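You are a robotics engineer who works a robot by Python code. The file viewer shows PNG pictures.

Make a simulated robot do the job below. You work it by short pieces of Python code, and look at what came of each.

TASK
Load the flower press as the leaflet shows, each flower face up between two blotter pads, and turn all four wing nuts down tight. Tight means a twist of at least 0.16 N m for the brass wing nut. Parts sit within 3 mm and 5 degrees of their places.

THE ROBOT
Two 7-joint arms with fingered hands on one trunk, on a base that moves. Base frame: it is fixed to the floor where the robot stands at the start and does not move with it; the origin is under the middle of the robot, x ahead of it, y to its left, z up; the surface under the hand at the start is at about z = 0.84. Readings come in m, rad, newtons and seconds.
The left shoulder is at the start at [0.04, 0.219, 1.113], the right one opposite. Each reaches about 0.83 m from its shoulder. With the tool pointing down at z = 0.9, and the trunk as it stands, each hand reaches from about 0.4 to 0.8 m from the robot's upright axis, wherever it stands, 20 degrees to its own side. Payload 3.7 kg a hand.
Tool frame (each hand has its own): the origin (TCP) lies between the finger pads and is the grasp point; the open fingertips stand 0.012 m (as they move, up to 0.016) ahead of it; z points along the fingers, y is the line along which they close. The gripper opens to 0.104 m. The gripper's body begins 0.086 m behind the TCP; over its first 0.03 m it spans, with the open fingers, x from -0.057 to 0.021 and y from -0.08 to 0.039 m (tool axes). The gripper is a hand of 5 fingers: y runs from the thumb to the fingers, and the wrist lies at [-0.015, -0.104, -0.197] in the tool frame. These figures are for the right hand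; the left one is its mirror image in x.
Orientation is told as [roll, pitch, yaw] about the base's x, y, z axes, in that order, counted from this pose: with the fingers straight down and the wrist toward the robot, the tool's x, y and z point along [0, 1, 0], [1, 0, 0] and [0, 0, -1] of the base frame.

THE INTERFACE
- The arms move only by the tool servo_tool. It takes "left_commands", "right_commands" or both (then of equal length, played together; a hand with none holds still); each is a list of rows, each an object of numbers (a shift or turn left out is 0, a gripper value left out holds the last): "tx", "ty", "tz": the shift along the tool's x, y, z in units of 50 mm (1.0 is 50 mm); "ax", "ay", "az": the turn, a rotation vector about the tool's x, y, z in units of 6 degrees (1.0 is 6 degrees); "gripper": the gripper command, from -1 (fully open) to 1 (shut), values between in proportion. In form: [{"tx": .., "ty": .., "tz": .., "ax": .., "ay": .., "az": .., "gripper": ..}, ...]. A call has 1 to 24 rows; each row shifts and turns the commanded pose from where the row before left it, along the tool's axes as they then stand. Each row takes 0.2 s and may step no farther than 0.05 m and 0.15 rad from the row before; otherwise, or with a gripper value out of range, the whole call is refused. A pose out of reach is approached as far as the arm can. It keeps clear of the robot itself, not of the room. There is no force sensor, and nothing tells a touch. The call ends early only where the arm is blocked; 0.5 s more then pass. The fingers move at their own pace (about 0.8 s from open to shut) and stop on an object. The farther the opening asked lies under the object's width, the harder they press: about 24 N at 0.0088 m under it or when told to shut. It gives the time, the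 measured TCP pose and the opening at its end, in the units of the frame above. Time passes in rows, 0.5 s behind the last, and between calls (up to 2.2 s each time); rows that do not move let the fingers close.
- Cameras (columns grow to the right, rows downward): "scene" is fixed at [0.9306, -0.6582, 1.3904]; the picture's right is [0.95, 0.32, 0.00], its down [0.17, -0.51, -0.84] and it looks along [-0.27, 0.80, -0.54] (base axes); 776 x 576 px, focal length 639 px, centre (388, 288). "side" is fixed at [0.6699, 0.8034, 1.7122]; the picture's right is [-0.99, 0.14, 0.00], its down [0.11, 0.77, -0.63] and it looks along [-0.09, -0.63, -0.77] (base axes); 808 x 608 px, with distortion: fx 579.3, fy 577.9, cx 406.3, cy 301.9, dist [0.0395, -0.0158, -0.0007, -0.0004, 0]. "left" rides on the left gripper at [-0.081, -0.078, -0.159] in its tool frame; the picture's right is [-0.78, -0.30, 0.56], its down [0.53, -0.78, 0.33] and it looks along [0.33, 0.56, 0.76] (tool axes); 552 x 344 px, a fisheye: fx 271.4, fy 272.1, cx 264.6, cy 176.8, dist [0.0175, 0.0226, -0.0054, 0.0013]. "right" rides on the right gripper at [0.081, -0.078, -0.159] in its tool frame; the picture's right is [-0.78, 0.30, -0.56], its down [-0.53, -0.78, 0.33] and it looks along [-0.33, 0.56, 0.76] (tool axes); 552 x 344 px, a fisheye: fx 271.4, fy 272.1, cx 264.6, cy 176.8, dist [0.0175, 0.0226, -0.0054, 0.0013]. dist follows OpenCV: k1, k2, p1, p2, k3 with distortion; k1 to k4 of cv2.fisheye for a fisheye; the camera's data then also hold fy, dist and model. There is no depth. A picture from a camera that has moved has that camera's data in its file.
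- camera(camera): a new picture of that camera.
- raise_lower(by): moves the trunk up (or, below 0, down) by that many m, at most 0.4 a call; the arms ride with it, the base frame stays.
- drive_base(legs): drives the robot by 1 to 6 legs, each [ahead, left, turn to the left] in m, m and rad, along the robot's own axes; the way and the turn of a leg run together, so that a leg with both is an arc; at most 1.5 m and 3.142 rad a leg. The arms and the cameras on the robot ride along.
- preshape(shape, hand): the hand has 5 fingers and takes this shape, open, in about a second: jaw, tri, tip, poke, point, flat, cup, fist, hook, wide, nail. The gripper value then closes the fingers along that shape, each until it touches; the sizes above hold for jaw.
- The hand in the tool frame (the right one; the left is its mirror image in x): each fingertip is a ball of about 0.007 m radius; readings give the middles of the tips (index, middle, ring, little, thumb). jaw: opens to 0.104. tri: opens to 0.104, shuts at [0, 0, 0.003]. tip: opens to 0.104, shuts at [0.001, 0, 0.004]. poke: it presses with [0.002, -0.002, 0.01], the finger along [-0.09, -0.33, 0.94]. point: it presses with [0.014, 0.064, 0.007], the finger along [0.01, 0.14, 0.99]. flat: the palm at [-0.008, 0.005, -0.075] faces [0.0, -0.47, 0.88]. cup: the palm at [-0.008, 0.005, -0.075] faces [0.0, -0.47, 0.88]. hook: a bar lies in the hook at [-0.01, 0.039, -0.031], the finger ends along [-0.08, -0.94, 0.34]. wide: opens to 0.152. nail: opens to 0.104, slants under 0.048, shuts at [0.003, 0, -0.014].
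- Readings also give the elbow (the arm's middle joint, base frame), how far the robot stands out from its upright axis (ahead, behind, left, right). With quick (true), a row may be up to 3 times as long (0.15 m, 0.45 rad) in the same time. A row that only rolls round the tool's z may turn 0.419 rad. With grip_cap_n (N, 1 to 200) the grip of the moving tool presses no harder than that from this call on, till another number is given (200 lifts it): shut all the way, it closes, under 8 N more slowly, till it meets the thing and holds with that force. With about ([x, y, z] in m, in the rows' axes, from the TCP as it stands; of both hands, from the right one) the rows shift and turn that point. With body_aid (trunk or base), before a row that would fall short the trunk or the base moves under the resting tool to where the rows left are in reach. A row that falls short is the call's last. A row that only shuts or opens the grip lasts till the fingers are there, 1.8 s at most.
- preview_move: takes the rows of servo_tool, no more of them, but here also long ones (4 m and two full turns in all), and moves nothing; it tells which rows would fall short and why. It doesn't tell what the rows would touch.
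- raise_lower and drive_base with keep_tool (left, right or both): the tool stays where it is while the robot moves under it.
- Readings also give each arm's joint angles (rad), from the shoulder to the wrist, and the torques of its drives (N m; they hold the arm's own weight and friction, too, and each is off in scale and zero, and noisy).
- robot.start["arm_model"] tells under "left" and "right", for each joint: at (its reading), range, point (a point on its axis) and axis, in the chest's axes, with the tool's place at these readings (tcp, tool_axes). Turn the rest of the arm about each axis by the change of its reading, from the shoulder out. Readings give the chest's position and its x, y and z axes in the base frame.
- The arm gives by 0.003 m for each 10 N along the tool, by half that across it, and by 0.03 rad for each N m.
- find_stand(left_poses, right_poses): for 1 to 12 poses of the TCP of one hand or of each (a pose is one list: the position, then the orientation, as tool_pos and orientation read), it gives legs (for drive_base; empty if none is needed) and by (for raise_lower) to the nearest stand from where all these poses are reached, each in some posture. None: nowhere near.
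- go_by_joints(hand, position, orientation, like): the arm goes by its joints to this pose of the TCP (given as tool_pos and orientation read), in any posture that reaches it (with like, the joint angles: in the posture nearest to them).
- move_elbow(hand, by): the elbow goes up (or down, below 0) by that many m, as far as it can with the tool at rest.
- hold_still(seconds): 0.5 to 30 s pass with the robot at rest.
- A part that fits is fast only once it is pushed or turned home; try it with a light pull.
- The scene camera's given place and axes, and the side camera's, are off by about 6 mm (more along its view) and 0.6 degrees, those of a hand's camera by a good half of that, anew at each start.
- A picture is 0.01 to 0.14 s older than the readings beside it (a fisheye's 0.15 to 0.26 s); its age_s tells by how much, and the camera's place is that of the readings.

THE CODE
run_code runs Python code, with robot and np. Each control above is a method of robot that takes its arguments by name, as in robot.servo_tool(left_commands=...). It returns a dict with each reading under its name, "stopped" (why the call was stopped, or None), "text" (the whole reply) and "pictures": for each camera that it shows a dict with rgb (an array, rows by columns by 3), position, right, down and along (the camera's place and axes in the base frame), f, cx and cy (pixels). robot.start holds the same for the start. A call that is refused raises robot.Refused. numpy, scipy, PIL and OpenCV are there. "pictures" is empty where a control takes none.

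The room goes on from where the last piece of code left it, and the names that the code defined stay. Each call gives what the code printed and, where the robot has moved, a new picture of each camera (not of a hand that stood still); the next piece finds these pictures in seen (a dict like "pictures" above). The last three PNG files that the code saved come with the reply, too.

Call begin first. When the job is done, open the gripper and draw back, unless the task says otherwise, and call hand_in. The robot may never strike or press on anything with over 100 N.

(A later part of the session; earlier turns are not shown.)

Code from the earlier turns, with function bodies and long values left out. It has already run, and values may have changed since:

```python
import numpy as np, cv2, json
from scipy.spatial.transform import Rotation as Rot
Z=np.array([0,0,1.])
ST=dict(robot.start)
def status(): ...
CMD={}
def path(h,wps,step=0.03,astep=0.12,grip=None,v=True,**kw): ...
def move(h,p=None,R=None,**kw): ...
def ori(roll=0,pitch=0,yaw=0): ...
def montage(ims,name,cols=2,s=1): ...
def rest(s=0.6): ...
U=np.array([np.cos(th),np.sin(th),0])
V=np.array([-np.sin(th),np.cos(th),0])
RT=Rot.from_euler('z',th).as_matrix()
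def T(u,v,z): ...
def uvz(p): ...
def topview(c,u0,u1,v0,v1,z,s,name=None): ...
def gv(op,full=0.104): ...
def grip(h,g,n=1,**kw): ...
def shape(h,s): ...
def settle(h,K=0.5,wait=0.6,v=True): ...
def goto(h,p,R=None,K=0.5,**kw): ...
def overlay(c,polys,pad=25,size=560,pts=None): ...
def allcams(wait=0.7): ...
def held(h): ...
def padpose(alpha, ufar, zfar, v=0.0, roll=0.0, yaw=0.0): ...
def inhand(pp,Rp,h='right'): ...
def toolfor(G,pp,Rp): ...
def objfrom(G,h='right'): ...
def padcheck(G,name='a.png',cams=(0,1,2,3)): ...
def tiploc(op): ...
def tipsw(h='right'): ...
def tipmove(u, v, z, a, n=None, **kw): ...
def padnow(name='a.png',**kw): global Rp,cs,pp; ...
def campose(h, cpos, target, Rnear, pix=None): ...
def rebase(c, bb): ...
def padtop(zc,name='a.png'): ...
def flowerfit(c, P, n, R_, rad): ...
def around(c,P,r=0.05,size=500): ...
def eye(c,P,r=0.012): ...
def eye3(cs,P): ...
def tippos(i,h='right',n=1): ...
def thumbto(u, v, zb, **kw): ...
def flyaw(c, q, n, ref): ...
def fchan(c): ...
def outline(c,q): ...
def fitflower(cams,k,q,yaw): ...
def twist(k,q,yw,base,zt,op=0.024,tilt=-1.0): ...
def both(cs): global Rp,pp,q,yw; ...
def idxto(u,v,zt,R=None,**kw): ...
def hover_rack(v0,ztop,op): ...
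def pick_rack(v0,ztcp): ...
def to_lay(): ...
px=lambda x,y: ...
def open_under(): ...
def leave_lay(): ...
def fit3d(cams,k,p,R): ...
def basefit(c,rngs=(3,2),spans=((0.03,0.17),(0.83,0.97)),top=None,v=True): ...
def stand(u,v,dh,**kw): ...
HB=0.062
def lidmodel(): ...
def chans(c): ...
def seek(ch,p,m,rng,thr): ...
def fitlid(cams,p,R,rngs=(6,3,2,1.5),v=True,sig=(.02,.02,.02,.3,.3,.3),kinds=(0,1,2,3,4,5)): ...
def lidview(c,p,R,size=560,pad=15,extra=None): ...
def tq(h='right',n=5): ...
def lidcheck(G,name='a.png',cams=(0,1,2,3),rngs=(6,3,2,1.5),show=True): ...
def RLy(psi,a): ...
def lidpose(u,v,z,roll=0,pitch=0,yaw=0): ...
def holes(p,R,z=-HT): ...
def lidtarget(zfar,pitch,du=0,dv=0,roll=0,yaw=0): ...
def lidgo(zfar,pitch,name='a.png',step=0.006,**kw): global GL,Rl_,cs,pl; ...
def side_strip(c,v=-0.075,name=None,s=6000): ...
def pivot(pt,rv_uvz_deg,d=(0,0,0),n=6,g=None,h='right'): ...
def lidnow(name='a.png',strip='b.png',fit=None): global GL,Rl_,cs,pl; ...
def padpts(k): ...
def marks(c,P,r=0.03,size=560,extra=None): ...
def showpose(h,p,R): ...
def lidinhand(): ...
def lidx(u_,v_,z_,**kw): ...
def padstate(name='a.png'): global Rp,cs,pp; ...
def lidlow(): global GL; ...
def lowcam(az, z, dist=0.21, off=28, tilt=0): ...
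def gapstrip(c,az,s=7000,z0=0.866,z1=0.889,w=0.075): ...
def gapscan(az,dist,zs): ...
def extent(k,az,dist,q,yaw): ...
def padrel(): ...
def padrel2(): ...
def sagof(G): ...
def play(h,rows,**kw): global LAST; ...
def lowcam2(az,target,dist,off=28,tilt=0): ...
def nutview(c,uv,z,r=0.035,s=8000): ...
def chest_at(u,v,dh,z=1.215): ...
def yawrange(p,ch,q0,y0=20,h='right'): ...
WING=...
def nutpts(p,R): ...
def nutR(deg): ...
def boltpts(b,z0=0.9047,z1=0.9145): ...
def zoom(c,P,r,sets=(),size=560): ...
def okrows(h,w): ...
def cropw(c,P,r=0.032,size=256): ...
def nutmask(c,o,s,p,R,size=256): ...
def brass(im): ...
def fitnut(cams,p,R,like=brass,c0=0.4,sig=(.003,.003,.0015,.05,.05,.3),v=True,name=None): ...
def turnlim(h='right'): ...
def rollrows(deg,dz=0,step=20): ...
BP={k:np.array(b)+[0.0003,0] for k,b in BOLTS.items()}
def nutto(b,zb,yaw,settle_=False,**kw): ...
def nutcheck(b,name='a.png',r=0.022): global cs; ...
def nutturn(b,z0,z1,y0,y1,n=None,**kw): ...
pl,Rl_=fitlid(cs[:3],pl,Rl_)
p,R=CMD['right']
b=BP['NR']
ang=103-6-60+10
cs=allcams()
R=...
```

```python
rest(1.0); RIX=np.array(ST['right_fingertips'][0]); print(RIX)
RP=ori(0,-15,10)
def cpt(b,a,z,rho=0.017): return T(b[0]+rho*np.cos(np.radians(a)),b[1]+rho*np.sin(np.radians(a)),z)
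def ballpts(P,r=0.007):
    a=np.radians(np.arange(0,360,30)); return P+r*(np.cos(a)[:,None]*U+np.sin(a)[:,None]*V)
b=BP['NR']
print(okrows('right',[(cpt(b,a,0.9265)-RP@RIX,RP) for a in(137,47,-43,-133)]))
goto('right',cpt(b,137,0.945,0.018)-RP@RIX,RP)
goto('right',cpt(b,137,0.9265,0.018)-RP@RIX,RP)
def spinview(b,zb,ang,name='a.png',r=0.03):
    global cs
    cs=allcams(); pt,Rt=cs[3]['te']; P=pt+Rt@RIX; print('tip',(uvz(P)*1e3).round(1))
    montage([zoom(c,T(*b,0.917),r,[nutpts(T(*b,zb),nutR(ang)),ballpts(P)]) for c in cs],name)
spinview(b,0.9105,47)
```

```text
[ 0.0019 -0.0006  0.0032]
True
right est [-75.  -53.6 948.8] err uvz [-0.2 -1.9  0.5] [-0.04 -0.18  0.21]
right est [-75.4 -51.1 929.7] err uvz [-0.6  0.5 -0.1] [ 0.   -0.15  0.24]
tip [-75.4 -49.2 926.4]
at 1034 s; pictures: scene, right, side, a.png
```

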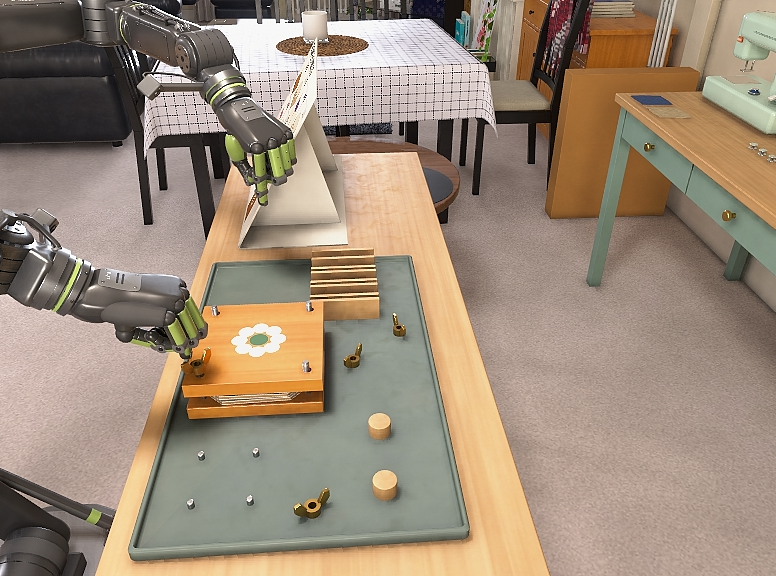

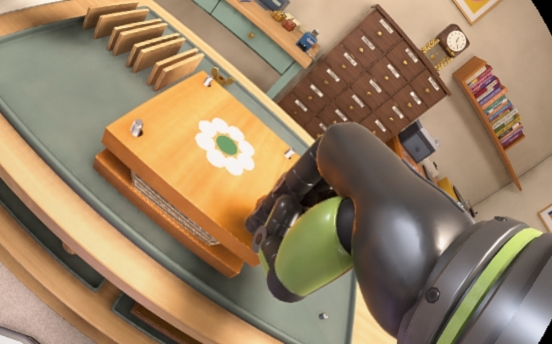

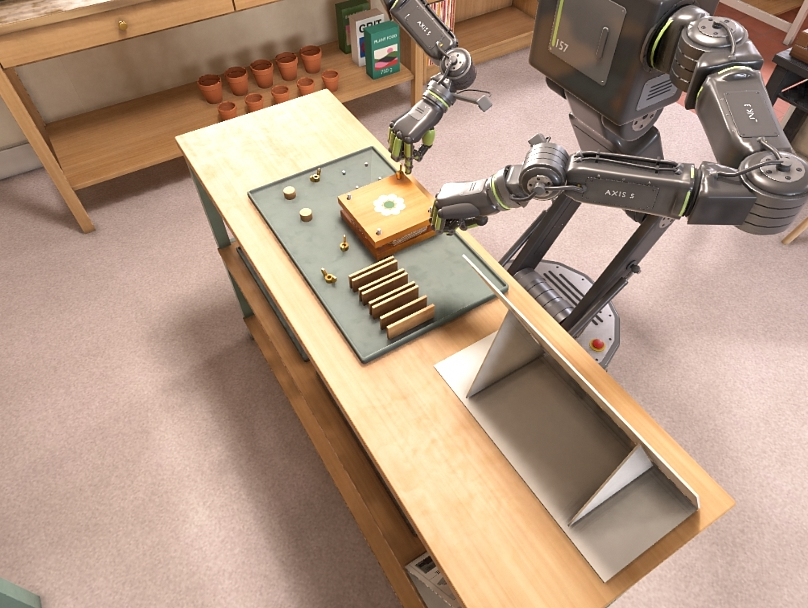

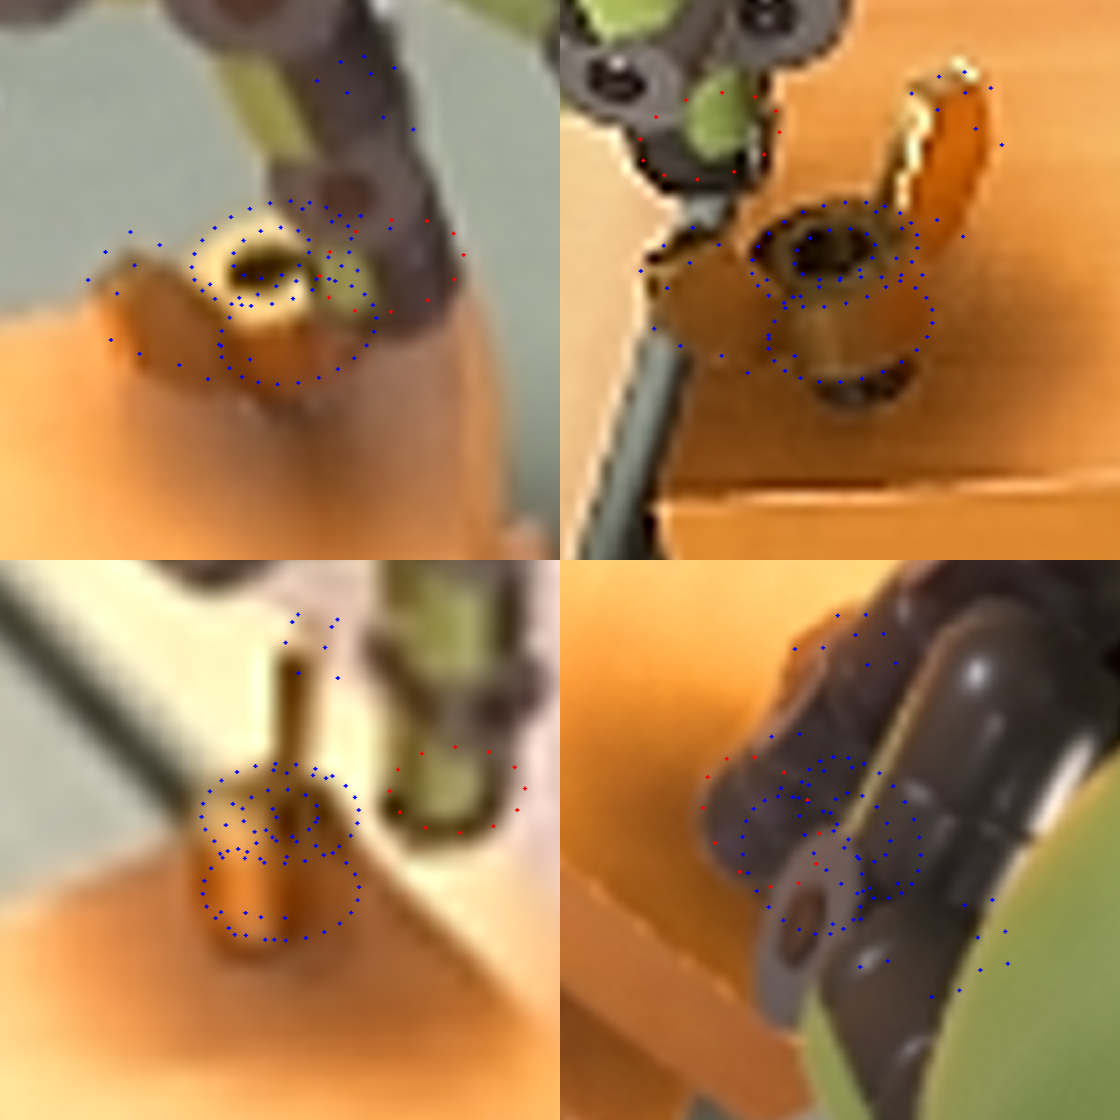

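```python
cs0=cs
def circle(b,a0,a1,z0,z1,rho=0.0175,da=15):
    n=int(np.ceil(abs(a1-a0)/da)); w=[(cpt(b,a0+(a1-a0)*k/n,z0+(z1-z0)*k/n,rho)-RP@RIX,RP) for k in range(1,n+1)]
    return path('right',w,v=False)
circle(b,137,-281,0.9265,0.9255); circle(b,-281,-223,0.9255,0.9255)
spinview(b,0.9105,47)
```

```text
tip [-73.7 -50.7 925.5]
at 1042 s; pictures: scene, side, a.png
```

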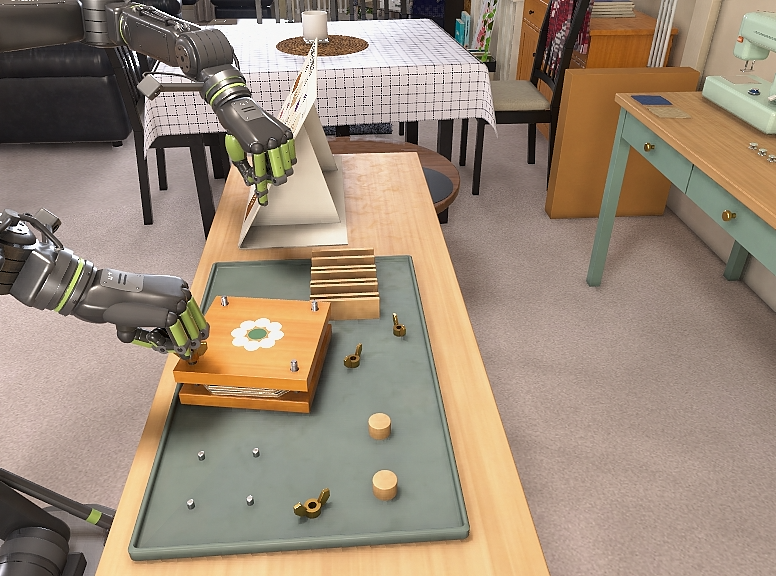

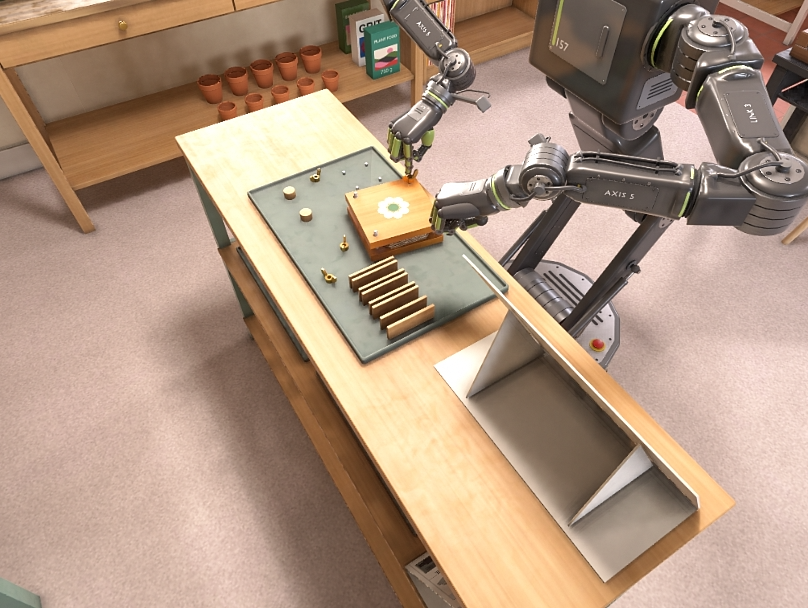

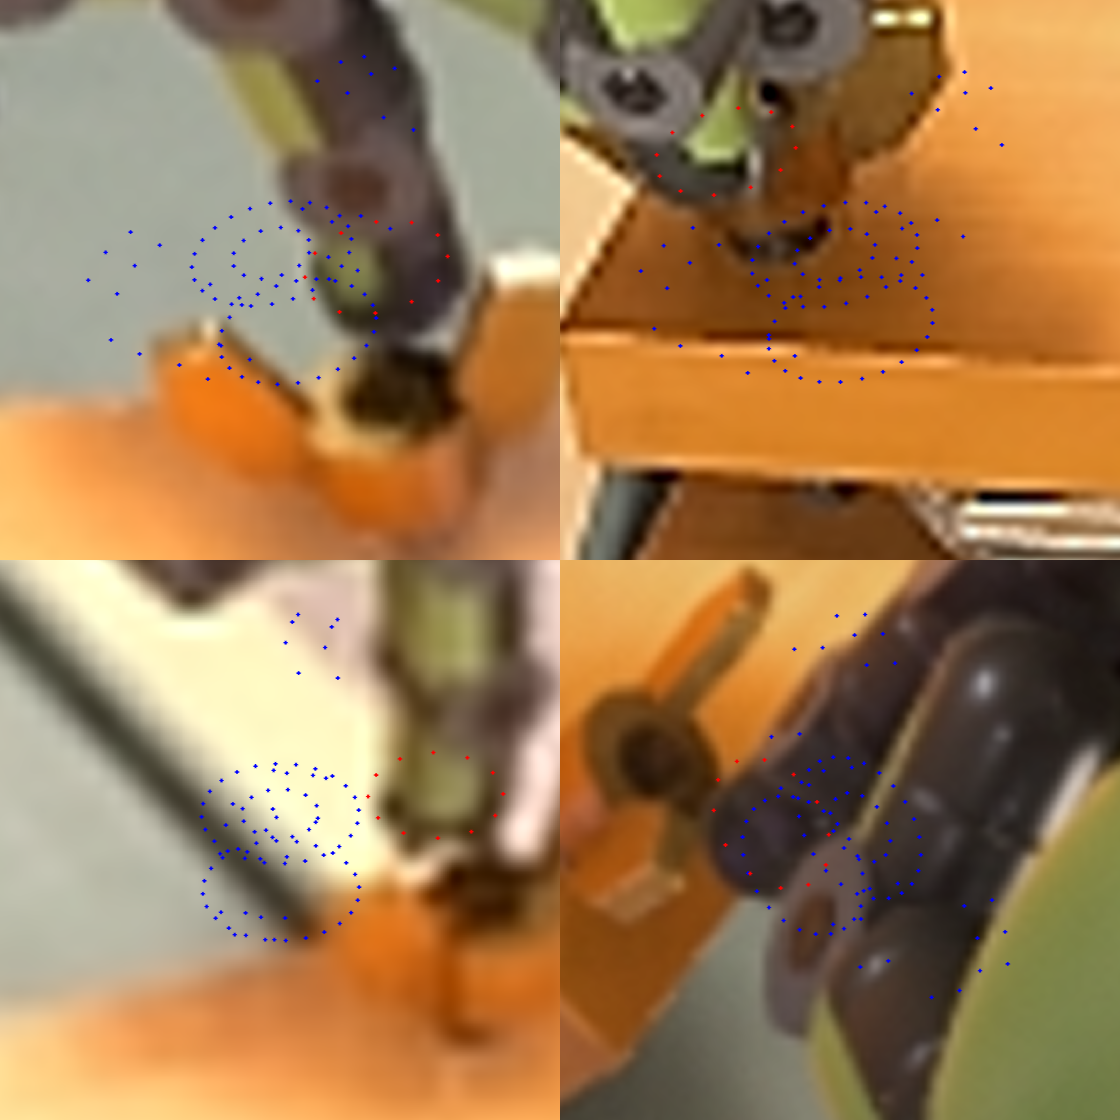

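```python
p,R=CMD['right']; move('right',p+[0,0,0.03]-0.003*V,R); move('right',T(-0.06,-0.11,0.99),ori(0,0,0)); settle('right')
cs=allcams()
montage([topview(c,-0.13,0.12,-0.125,0.125,0.9047,2400) for c in cs],'a.png')
```

```text
right at [ 0.5205 -0.1944  0.9582] err mm [-1.1 -1.7 -0.5] deg [ 0.04  0.15 -0.01] op 0.0
right at [ 0.5559 -0.2395  0.99  ] err mm [-0.9 -2.1  0. ] deg [0.24 0.17 0.22] op 0.0
right est [ -60.6 -111.7  989.7] err uvz [-0.6 -1.7 -0.3] [0.14 0.07 0.18]
at 1046 s; pictures: scene, right, side, a.png
```

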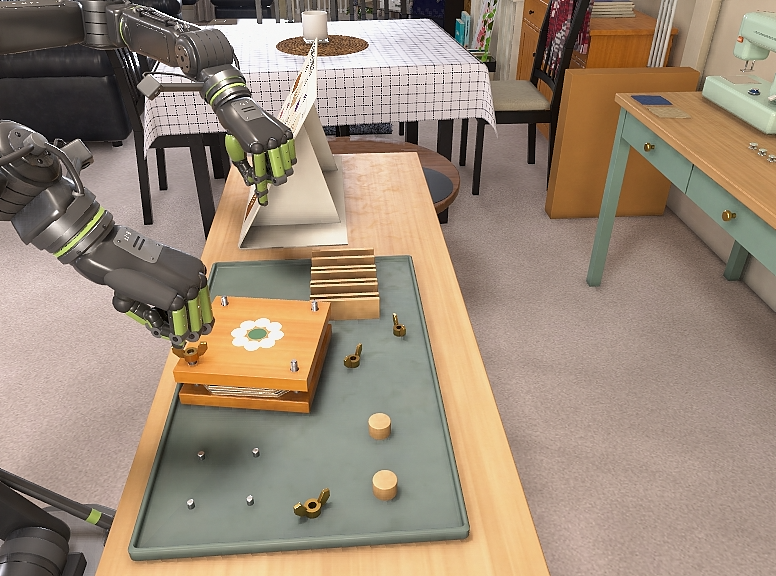

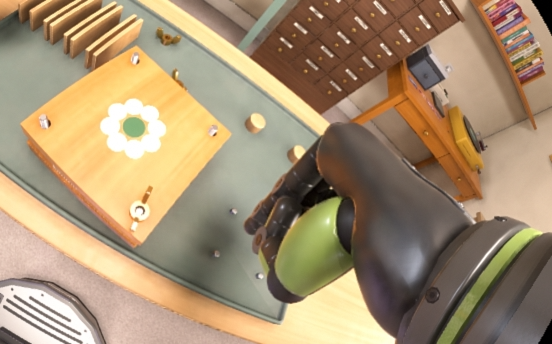

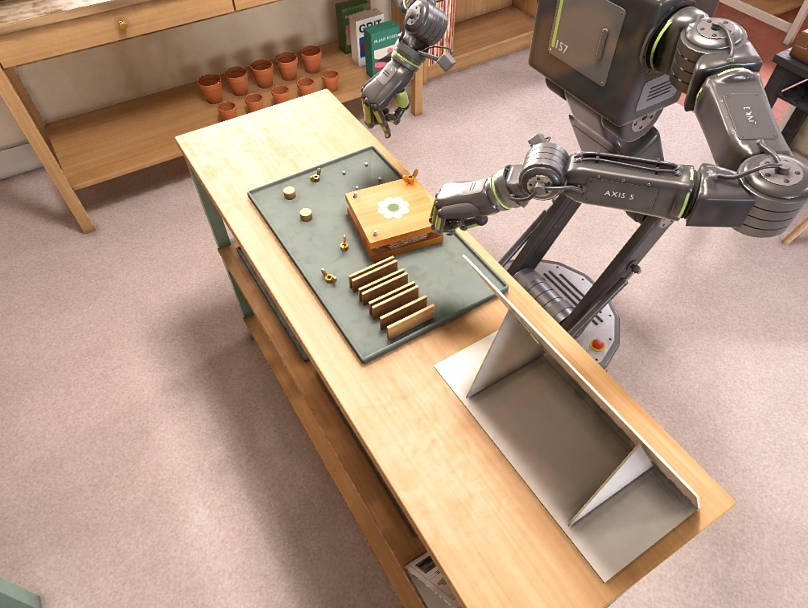

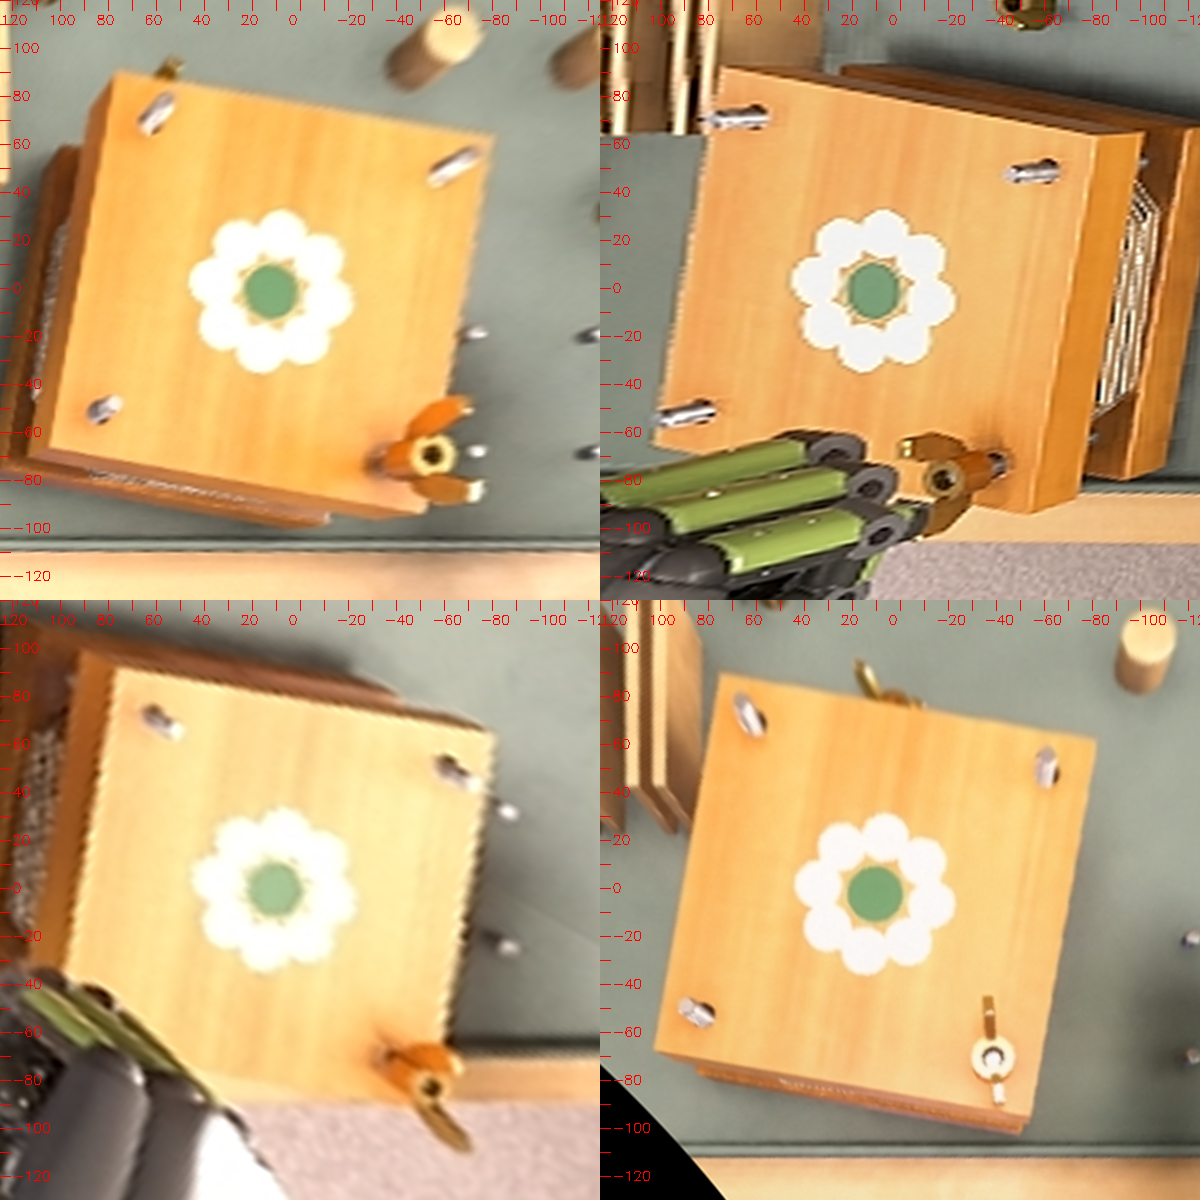

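```python
print(uvz(pl),np.degrees(Rot.from_matrix(RT.T@Rl_).as_euler('xyz')))
Rz=lambda d:Rot.from_euler('z',np.radians(d)).as_matrix()
pl_old,Rl_old=pl.copy(),Rl_.copy()
pl,Rl_=fitlid(cs,T(-0.002,0.009,0.8955),Rz(-10)@Rl_old)
for c in cs: fitlid([c],pl,Rl_,sig=(.02,.02,.0002,.002,.002,.3))
def pressb(u0,v0,deg): 
    M=Rz(deg)[:2,:2]; return {k:np.array([u0,v0])+M@np.array(x) for k,x in dict(FR=(.062,-.062),FL=(.062,.062),NR=(-.062,-.062),NL=(-.062,.062)).items()}
BP0=dict(BP); BP=pressb(-0.0025,0.0095,-9.8)
montage([zoom(c,T(*BP[k],0.912),0.018,[boltpts(BP[k])],size=330) for k in BP for c in cs],'a.png',cols=4)
```

```text
[ 0.0019 -0.0007  0.8954] [-0.2765  0.1484 -0.2253]
lid centre [ -1.4  10.9 895.2] rpy [ -0.27   0.31 -10.11] n [0.006 0.004 1.   ] med 0.74 [130, 126, 125, 123]
lid centre [ -0.2  10.  893.5] rpy [ -0.2    0.07 -10.08] n [0.002 0.003 1.   ] med 0.28 [130]
lid centre [ -1.3  11.7 895.1] rpy [ -0.33   0.19 -10.18] n [0.004 0.005 1.   ] med 0.47 [126]
lid centre [ -0.9   9.8 895.2] rpy [-0.25  0.3  -9.98] n [0.006 0.003 1.   ] med 0.39 [124]
lid centre [ -2.1  10.5 895.1] rpy [ -0.25   0.34 -10.01] n [0.007 0.003 1.   ] med 0.47 [122]
at 1046 s; pictures: a.png
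```

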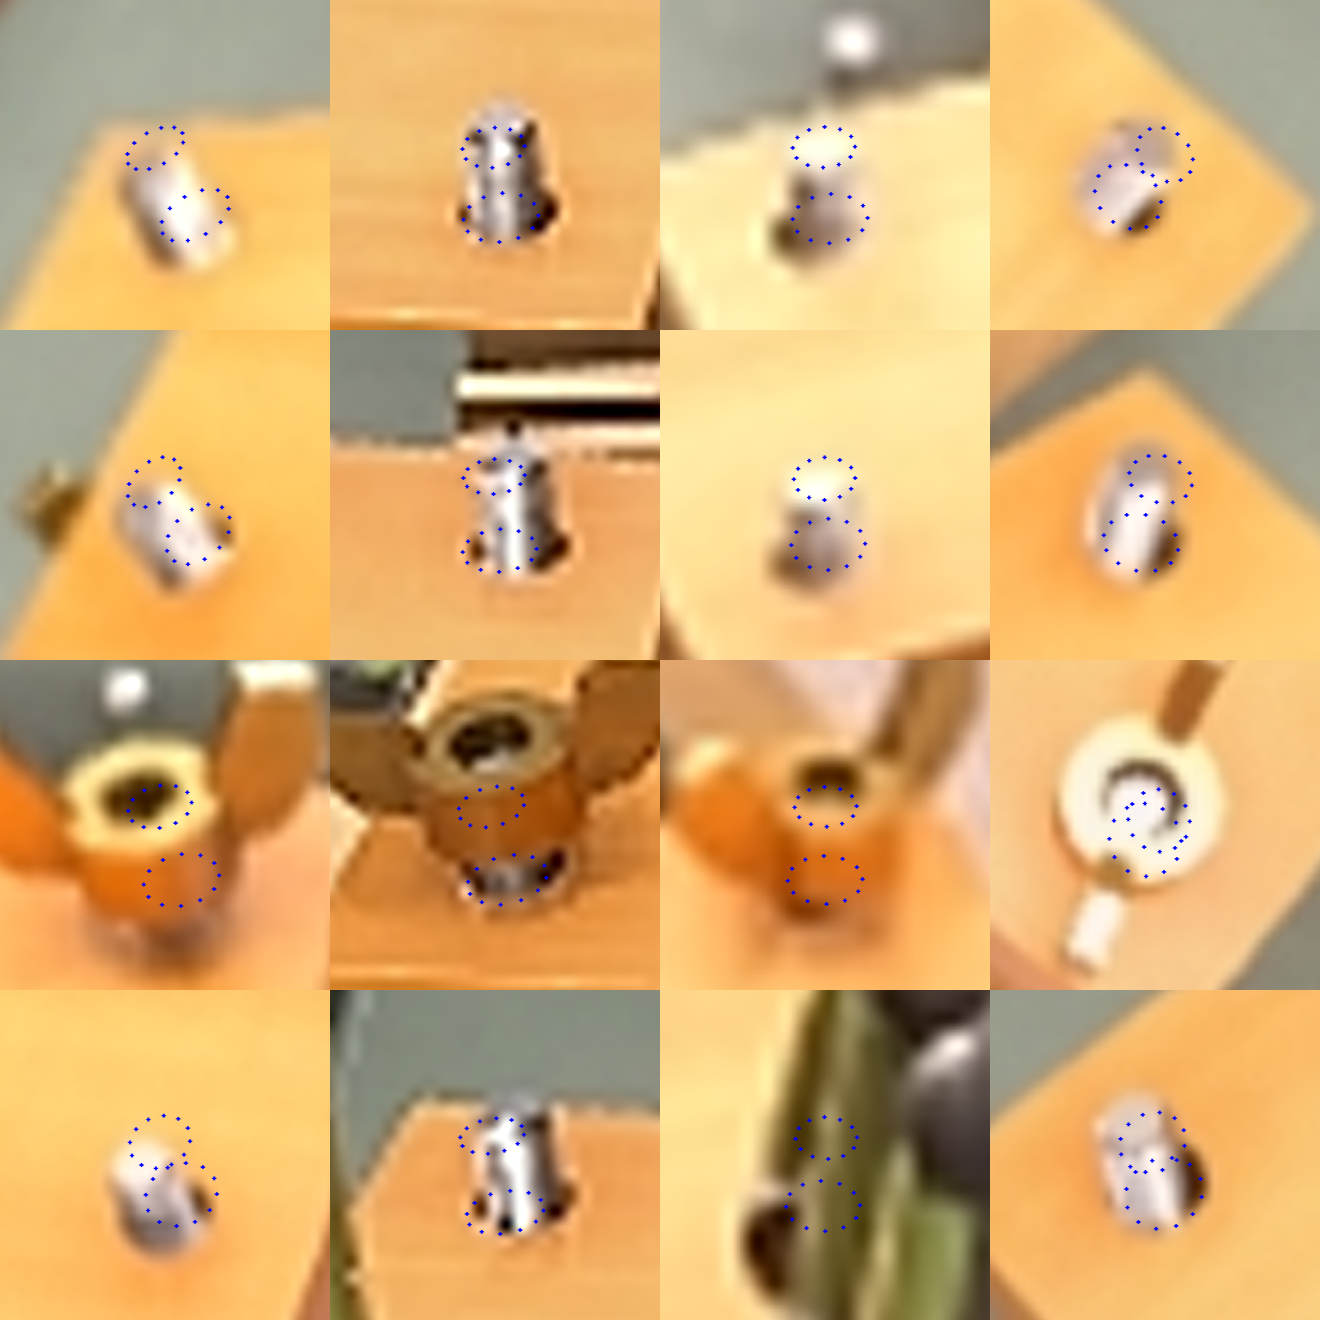

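```python
BP=pressb(-0.0023,0.0115,-9.9); b=BP['NR']; print(BP)
shape('right','tri'); grip('right',gv(0.05))
print(okrows('right',[(T(*b,0.96),ori(0,0,50)),(T(*b,0.96),ori(0,0,95)),(T(*b,0.9225),ori(0,0,95)),(T(*b,0.9225),ori(0,0,10))]))
nutto(b,0.945,95,True); nutto(b,0.9105,95,True)
def nv(b,zb,ang,name='a.png',r=0.035):
    global cs
    cs=allcams(); pt,Rt=cs[3]['te']; tp=pt+np.array(ST['right_fingertips'])@Rt.T
    print('tips',((uvz(tp)-np.r_[b,zb])*1e3).round(1).tolist())
    montage([zoom(c,T(*b,0.917),r,[nutpts(T(*b,zb),nutR(ang)),tp]) for c in cs],name)
nv(b,0.9105,5)
```

```text
{'FR': array([ 0.0481, -0.0602]), 'FL': array([0.0694, 0.0619]), 'NR': array([-0.074 , -0.0389]), 'NL': array([-0.0527,  0.0832])}
tri 0.0945 [ 0.0074  0.0531  0.0059 -0.0092  0.0516  0.0038 -0.0254 -0.0067 -0.0546 -0.0368 -0.0081 -0.0612  0.0009 -0.0567  0.0027]
opening 0.0493 [ 0.0088  0.0321  0.0044 -0.0087  0.0322  0.0038 -0.0254 -0.0067 -0.0546 -0.0365 -0.008  -0.062   0.0002 -0.0332  0.0027]
True
right est [-74.6 -40.  956.5] err uvz [-0.3 -0.3 -0.7] [ 0.15  0.01 -0.25]
right est [-75.5 -39.6 923.1] err uvz [-1.2  0.1  0.4] [ 0.04 -0.07  0.03]
tips [[-13.0, 30.5, 8.3], [4.4, 32.2, 8.9], [24.4, -5.2, 67.3], [35.6, -5.5, 74.7], [1.3, -33.8, 9.9]]
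at 1057 s; pictures: scene, right, side, a.png
```

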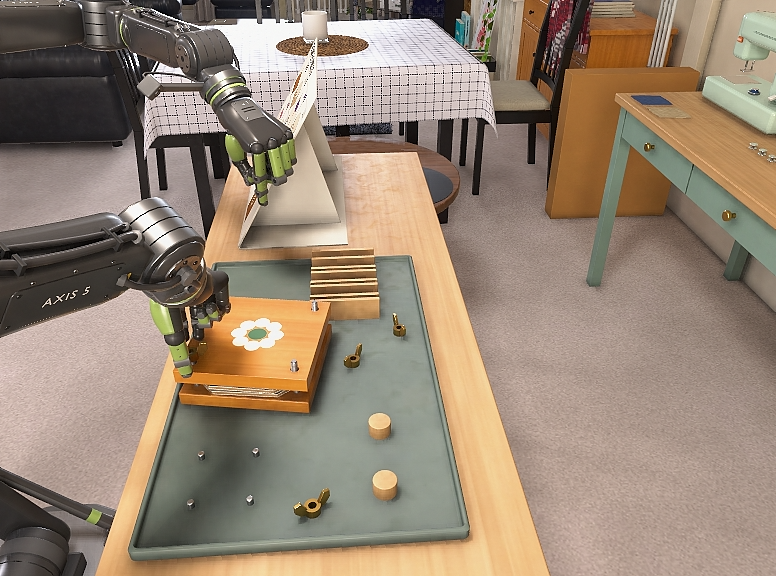

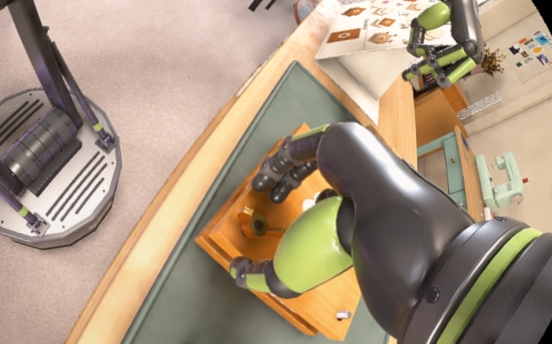

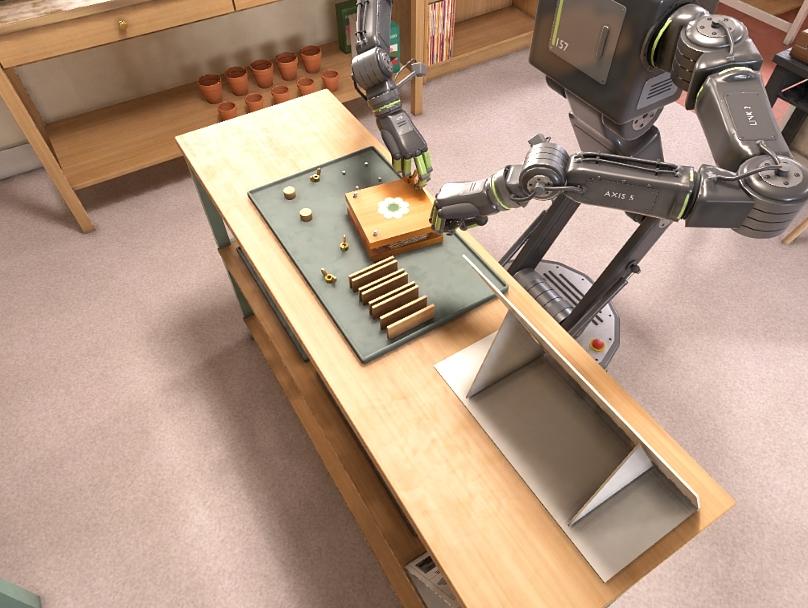

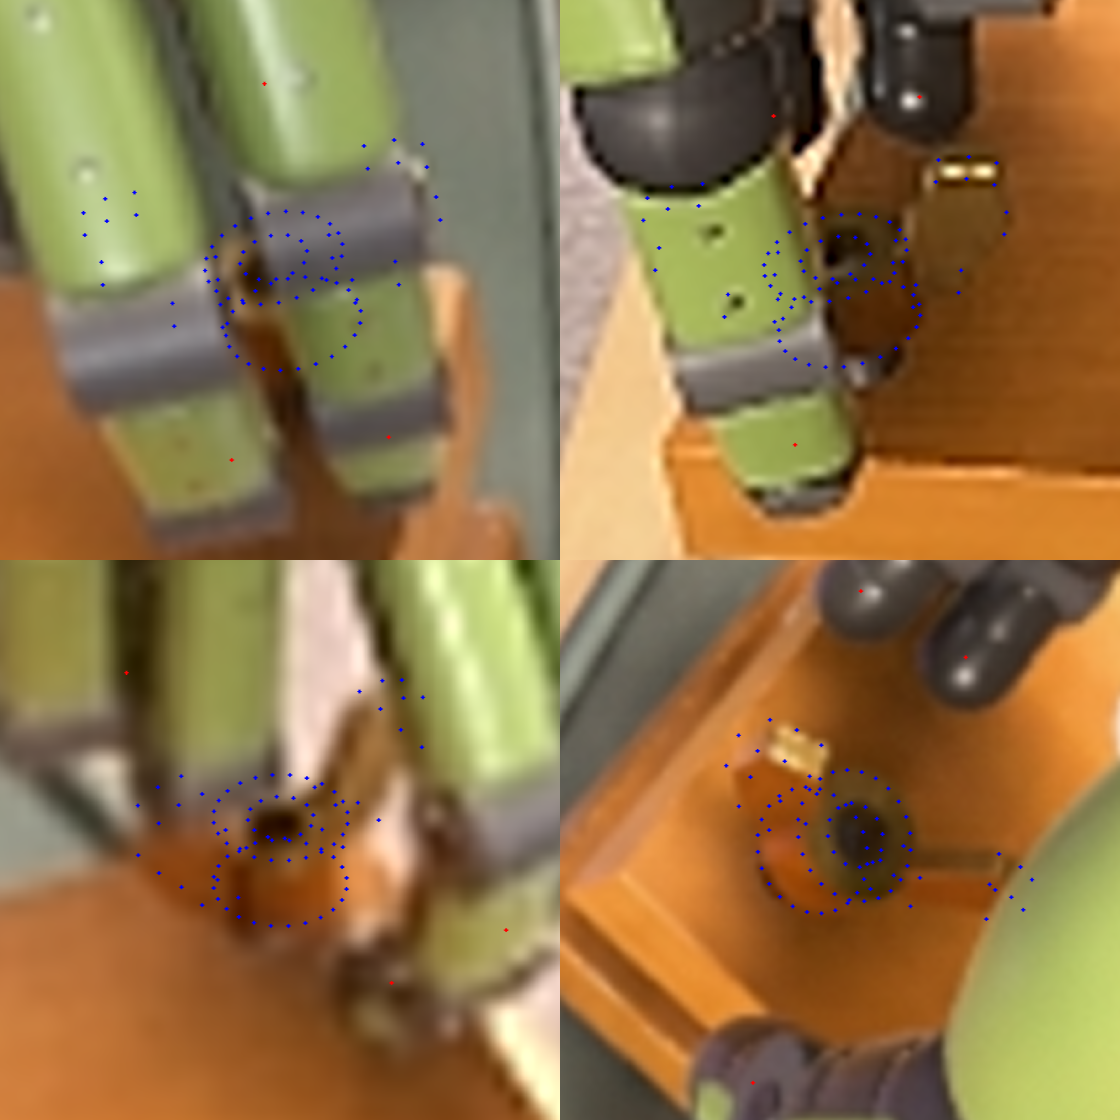

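```python
nutto(b,0.9105,95)
print('free',[x.round(3) for x in tq(n=4)])
grip('right',1,grip_cap_n=8); rest(0.6)
def circ3():
    t=np.array(ST['right_fingertips'])[[0,1,4]]; A=2*(t[1:,:2]-t[0,:2]); B=(t[1:,:2]**2).sum(1)-(t[0,:2]**2).sum(); c=np.linalg.solve(A,B)
    return (c*1e3).round(1),round(np.linalg.norm(t[0,:2]-c)*1e3,1),(t[:,[0,1,2]]*1e3).round(1).tolist()
print(circ3(),ST['right_joint torques'])
for y0 in(95,70,45):
    nutturn(b,0.9105,0.9105,y0,y0-25); print(y0-25,ST['right_opening'],circ3(),ST['right_joint torques'],ST['right_joint angles'][4:])
nv(b,0.9105,-70)
pl,Rl_=fitlid(cs,pl,Rl_)
```

```text
free [array([14.76 ,  0.225,  5.922,  1.5  ,  0.658,  0.4  ,  0.012]), array([0.254, 0.306, 0.251, 0.257, 0.035, 0.01 , 0.038])]
opening 0.0096 [ 0.0087  0.0093  0.0039 -0.0086  0.0108  0.0043 -0.0249 -0.0058 -0.0598 -0.0357 -0.0083 -0.066   0.0014 -0.0128  0.0016]
(array([0.2, 0.5]), np.float64(13.5), [[9.7, 10.1, 5.1], [-8.6, 10.8, 4.3], [0.8, -13.0, 4.0]]) [15.51, 0.5, 6.02, 0.36, 0.24, 0.52, -0.06]
70 0.0091 (array([-1.8,  0.6]), np.float64(13.1), [[8.3, 8.9, 4.6], [-9.2, 11.4, 3.5], [0.4, -12.3, 2.4]]) [14.66, 0.64, 5.73, 0.24, -0.1, 0.5, -0.08] [1.538, -0.581, -0.126]
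45 0.0083 (array([-1.8,  0.6]), np.float64(13.1), [[8.3, 8.9, 4.6], [-9.2, 11.4, 3.5], [0.4, -12.3, 2.4]]) [13.18, 0.18, 5.4, 0.97, -0.31, -0.04, -0.06] [0.941, -0.747, 0.77]
20 0.0084 (array([-1.8,  0.6]), np.float64(13.1), [[8.3, 8.9, 4.6], [-9.2, 11.4, 3.5], [0.4, -12.3, 2.4]]) [12.24, 0.76, 4.77, 1.73, -0.39, -0.42, -0.09] [0.684, -1.136, 1.326]
tips [[5.8, 12.1, 7.9], [14.1, -3.5, 9.1], [4.7, -23.8, 78.7], [8.1, -35.1, 83.2], [-10.6, -2.4, 10.7]]
lid centre [ -0.8  10.7 895.5] rpy [-0.36  0.41 -9.83] n [0.008 0.005 1.   ] med 0.63 [131, 120, 119, 109]
at 1067 s; pictures: scene, right, side, a.png
```

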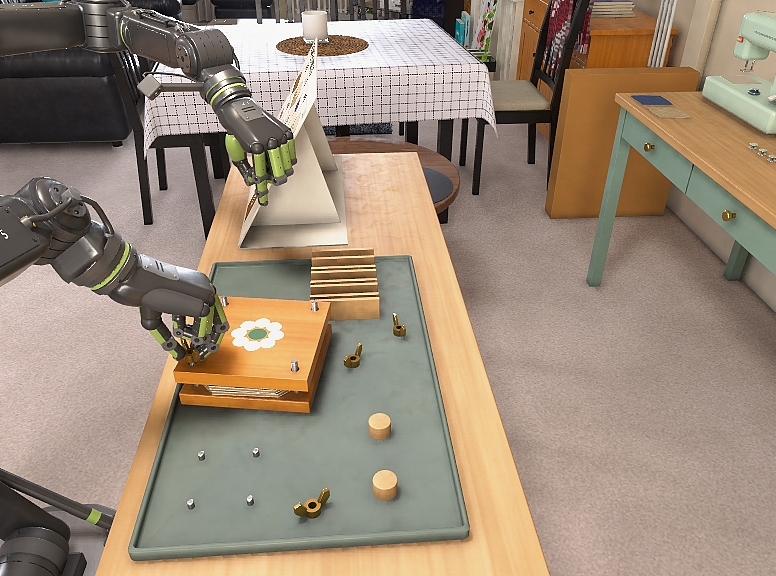

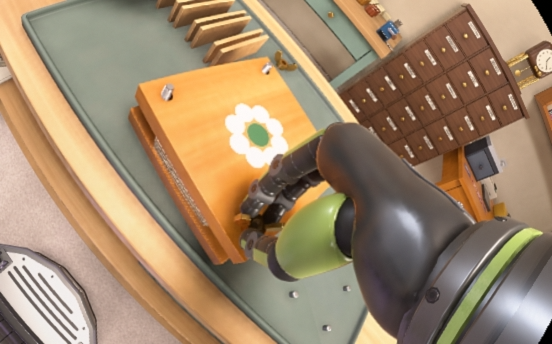

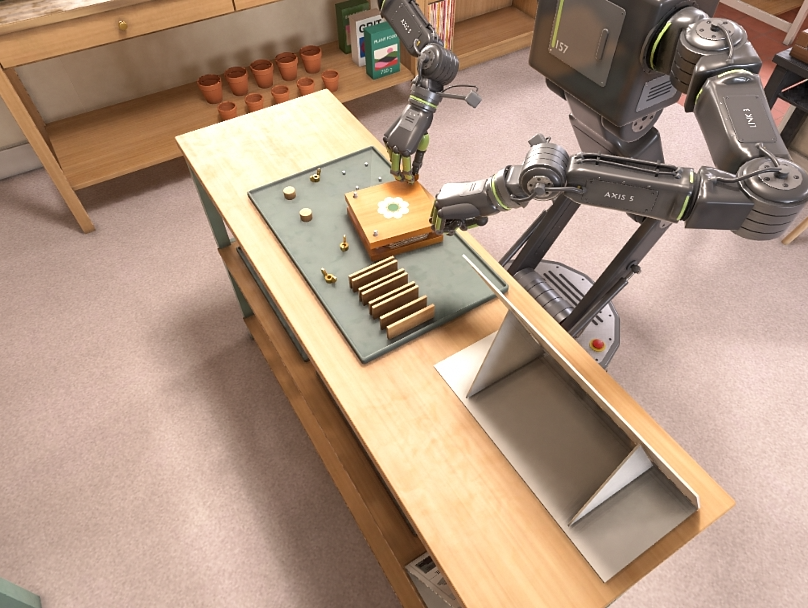

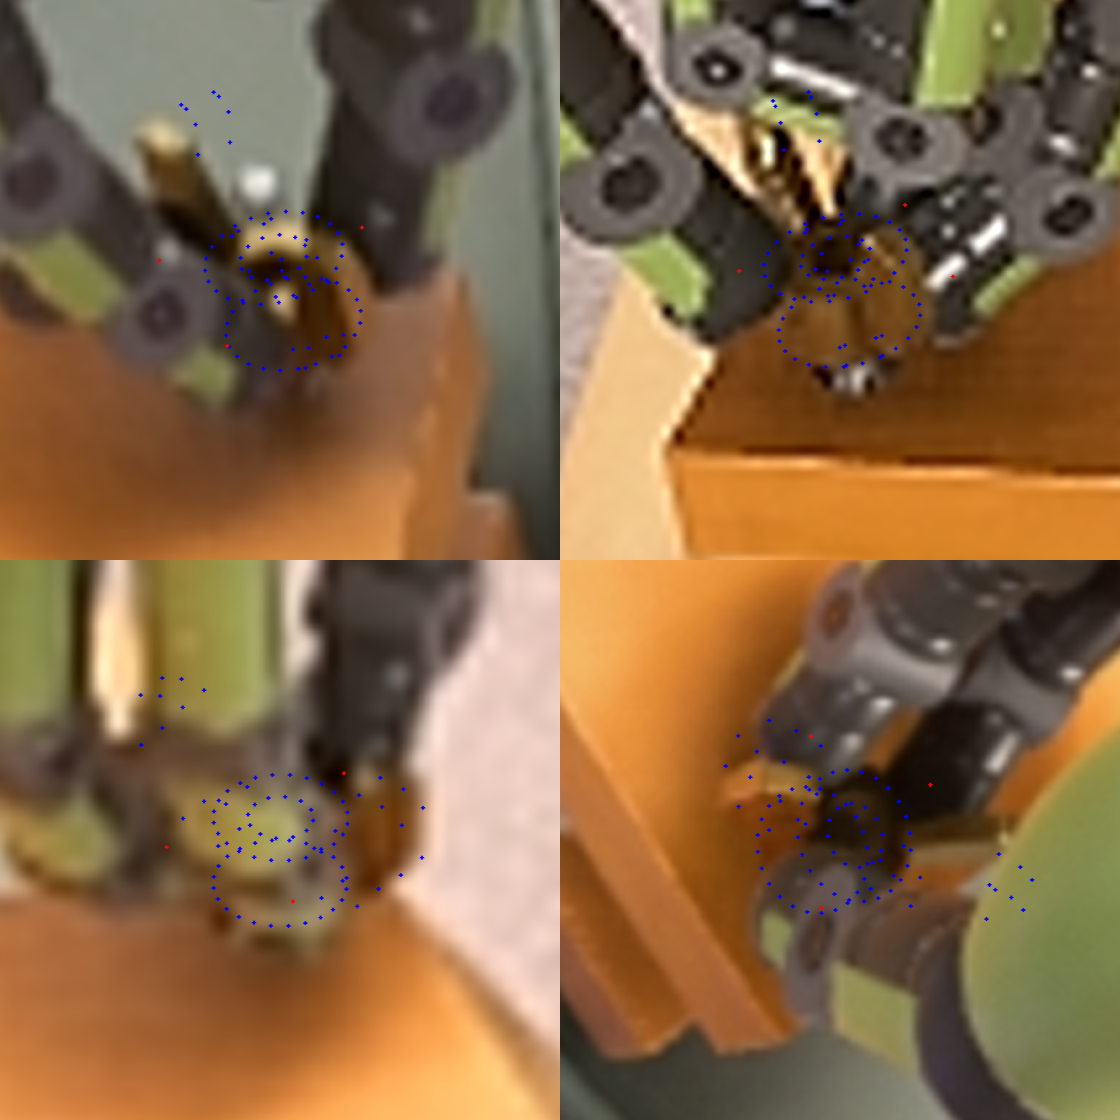

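```python
def opn(op=0.052): play('right',[{'gripper':gv(op)}])
def cls(cap=8): play('right',[{'gripper':1.0}],grip_cap_n=cap)
def roll(b,z0,z1,y0,y1,st=20):
    # pure roll rows about the TCP (nut axis is within 1 mm of it)
    R=ori(0,0,y1); p,R0=CMD['right']; ok=play('right',rollrows(y0-y1,z0-z1,st))
    if ok: CMD['right']=(p+R0[:,2]*(z0-z1),R0@Rot.from_rotvec([0,0,np.radians(y0-y1)]).as_matrix())
    return ok
def tcp(b,zb,yaw,dz=0.0125): return T(*b,zb+dz),ori(0,0,yaw)
def stroke(b,zb,y0,y1,yprev,dz=0.0006,cap=8,v=True):
    if not roll(b,zb,zb,yprev,y0): return False
    move('right',*tcp(b,zb,y0),v=False); settle('right',0.5,0.5,v=v); move('right',*tcp(b,zb,y0),v=False)
    cls(cap); op0=ST['right_opening']
    ok=roll(b,zb,zb-dz,y0,y1,15); print('op',op0,ST['right_opening'],'tq',ST['right_joint torques'][4:],circ3()[2])
    opn(); return ok
opn(); settle('right',0.5); move('right',*tcp(b,0.9105,20),v=False)
nv(b,0.9105,-55,'a.png'); csA=cs
print(robot.preview_move(right_commands=rollrows(-190))['text'][:300])
```

```text
right est [-75.3 -38.6 923.5] err uvz [-0.4  0.3  0.8] [ 0.01 -0.1   0.02]
tips [[29.0, 17.6, 8.4], [35.0, 1.9, 8.3], [2.0, -25.9, 67.5], [5.3, -37.2, 74.4], [-31.2, -12.9, 9.7]]
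every row is in reach
right fingertips at the last pose, as now bent (base frame): [[0.503, -0.209, 0.919], [0.489, -0.199, 0.919], [0.5, -0.157, 0.978], [0.492, -0.15, 0.985], [0.536, -0.15, 0.92]]
at 1070 s; pictures: scene, right, side, a.png
```

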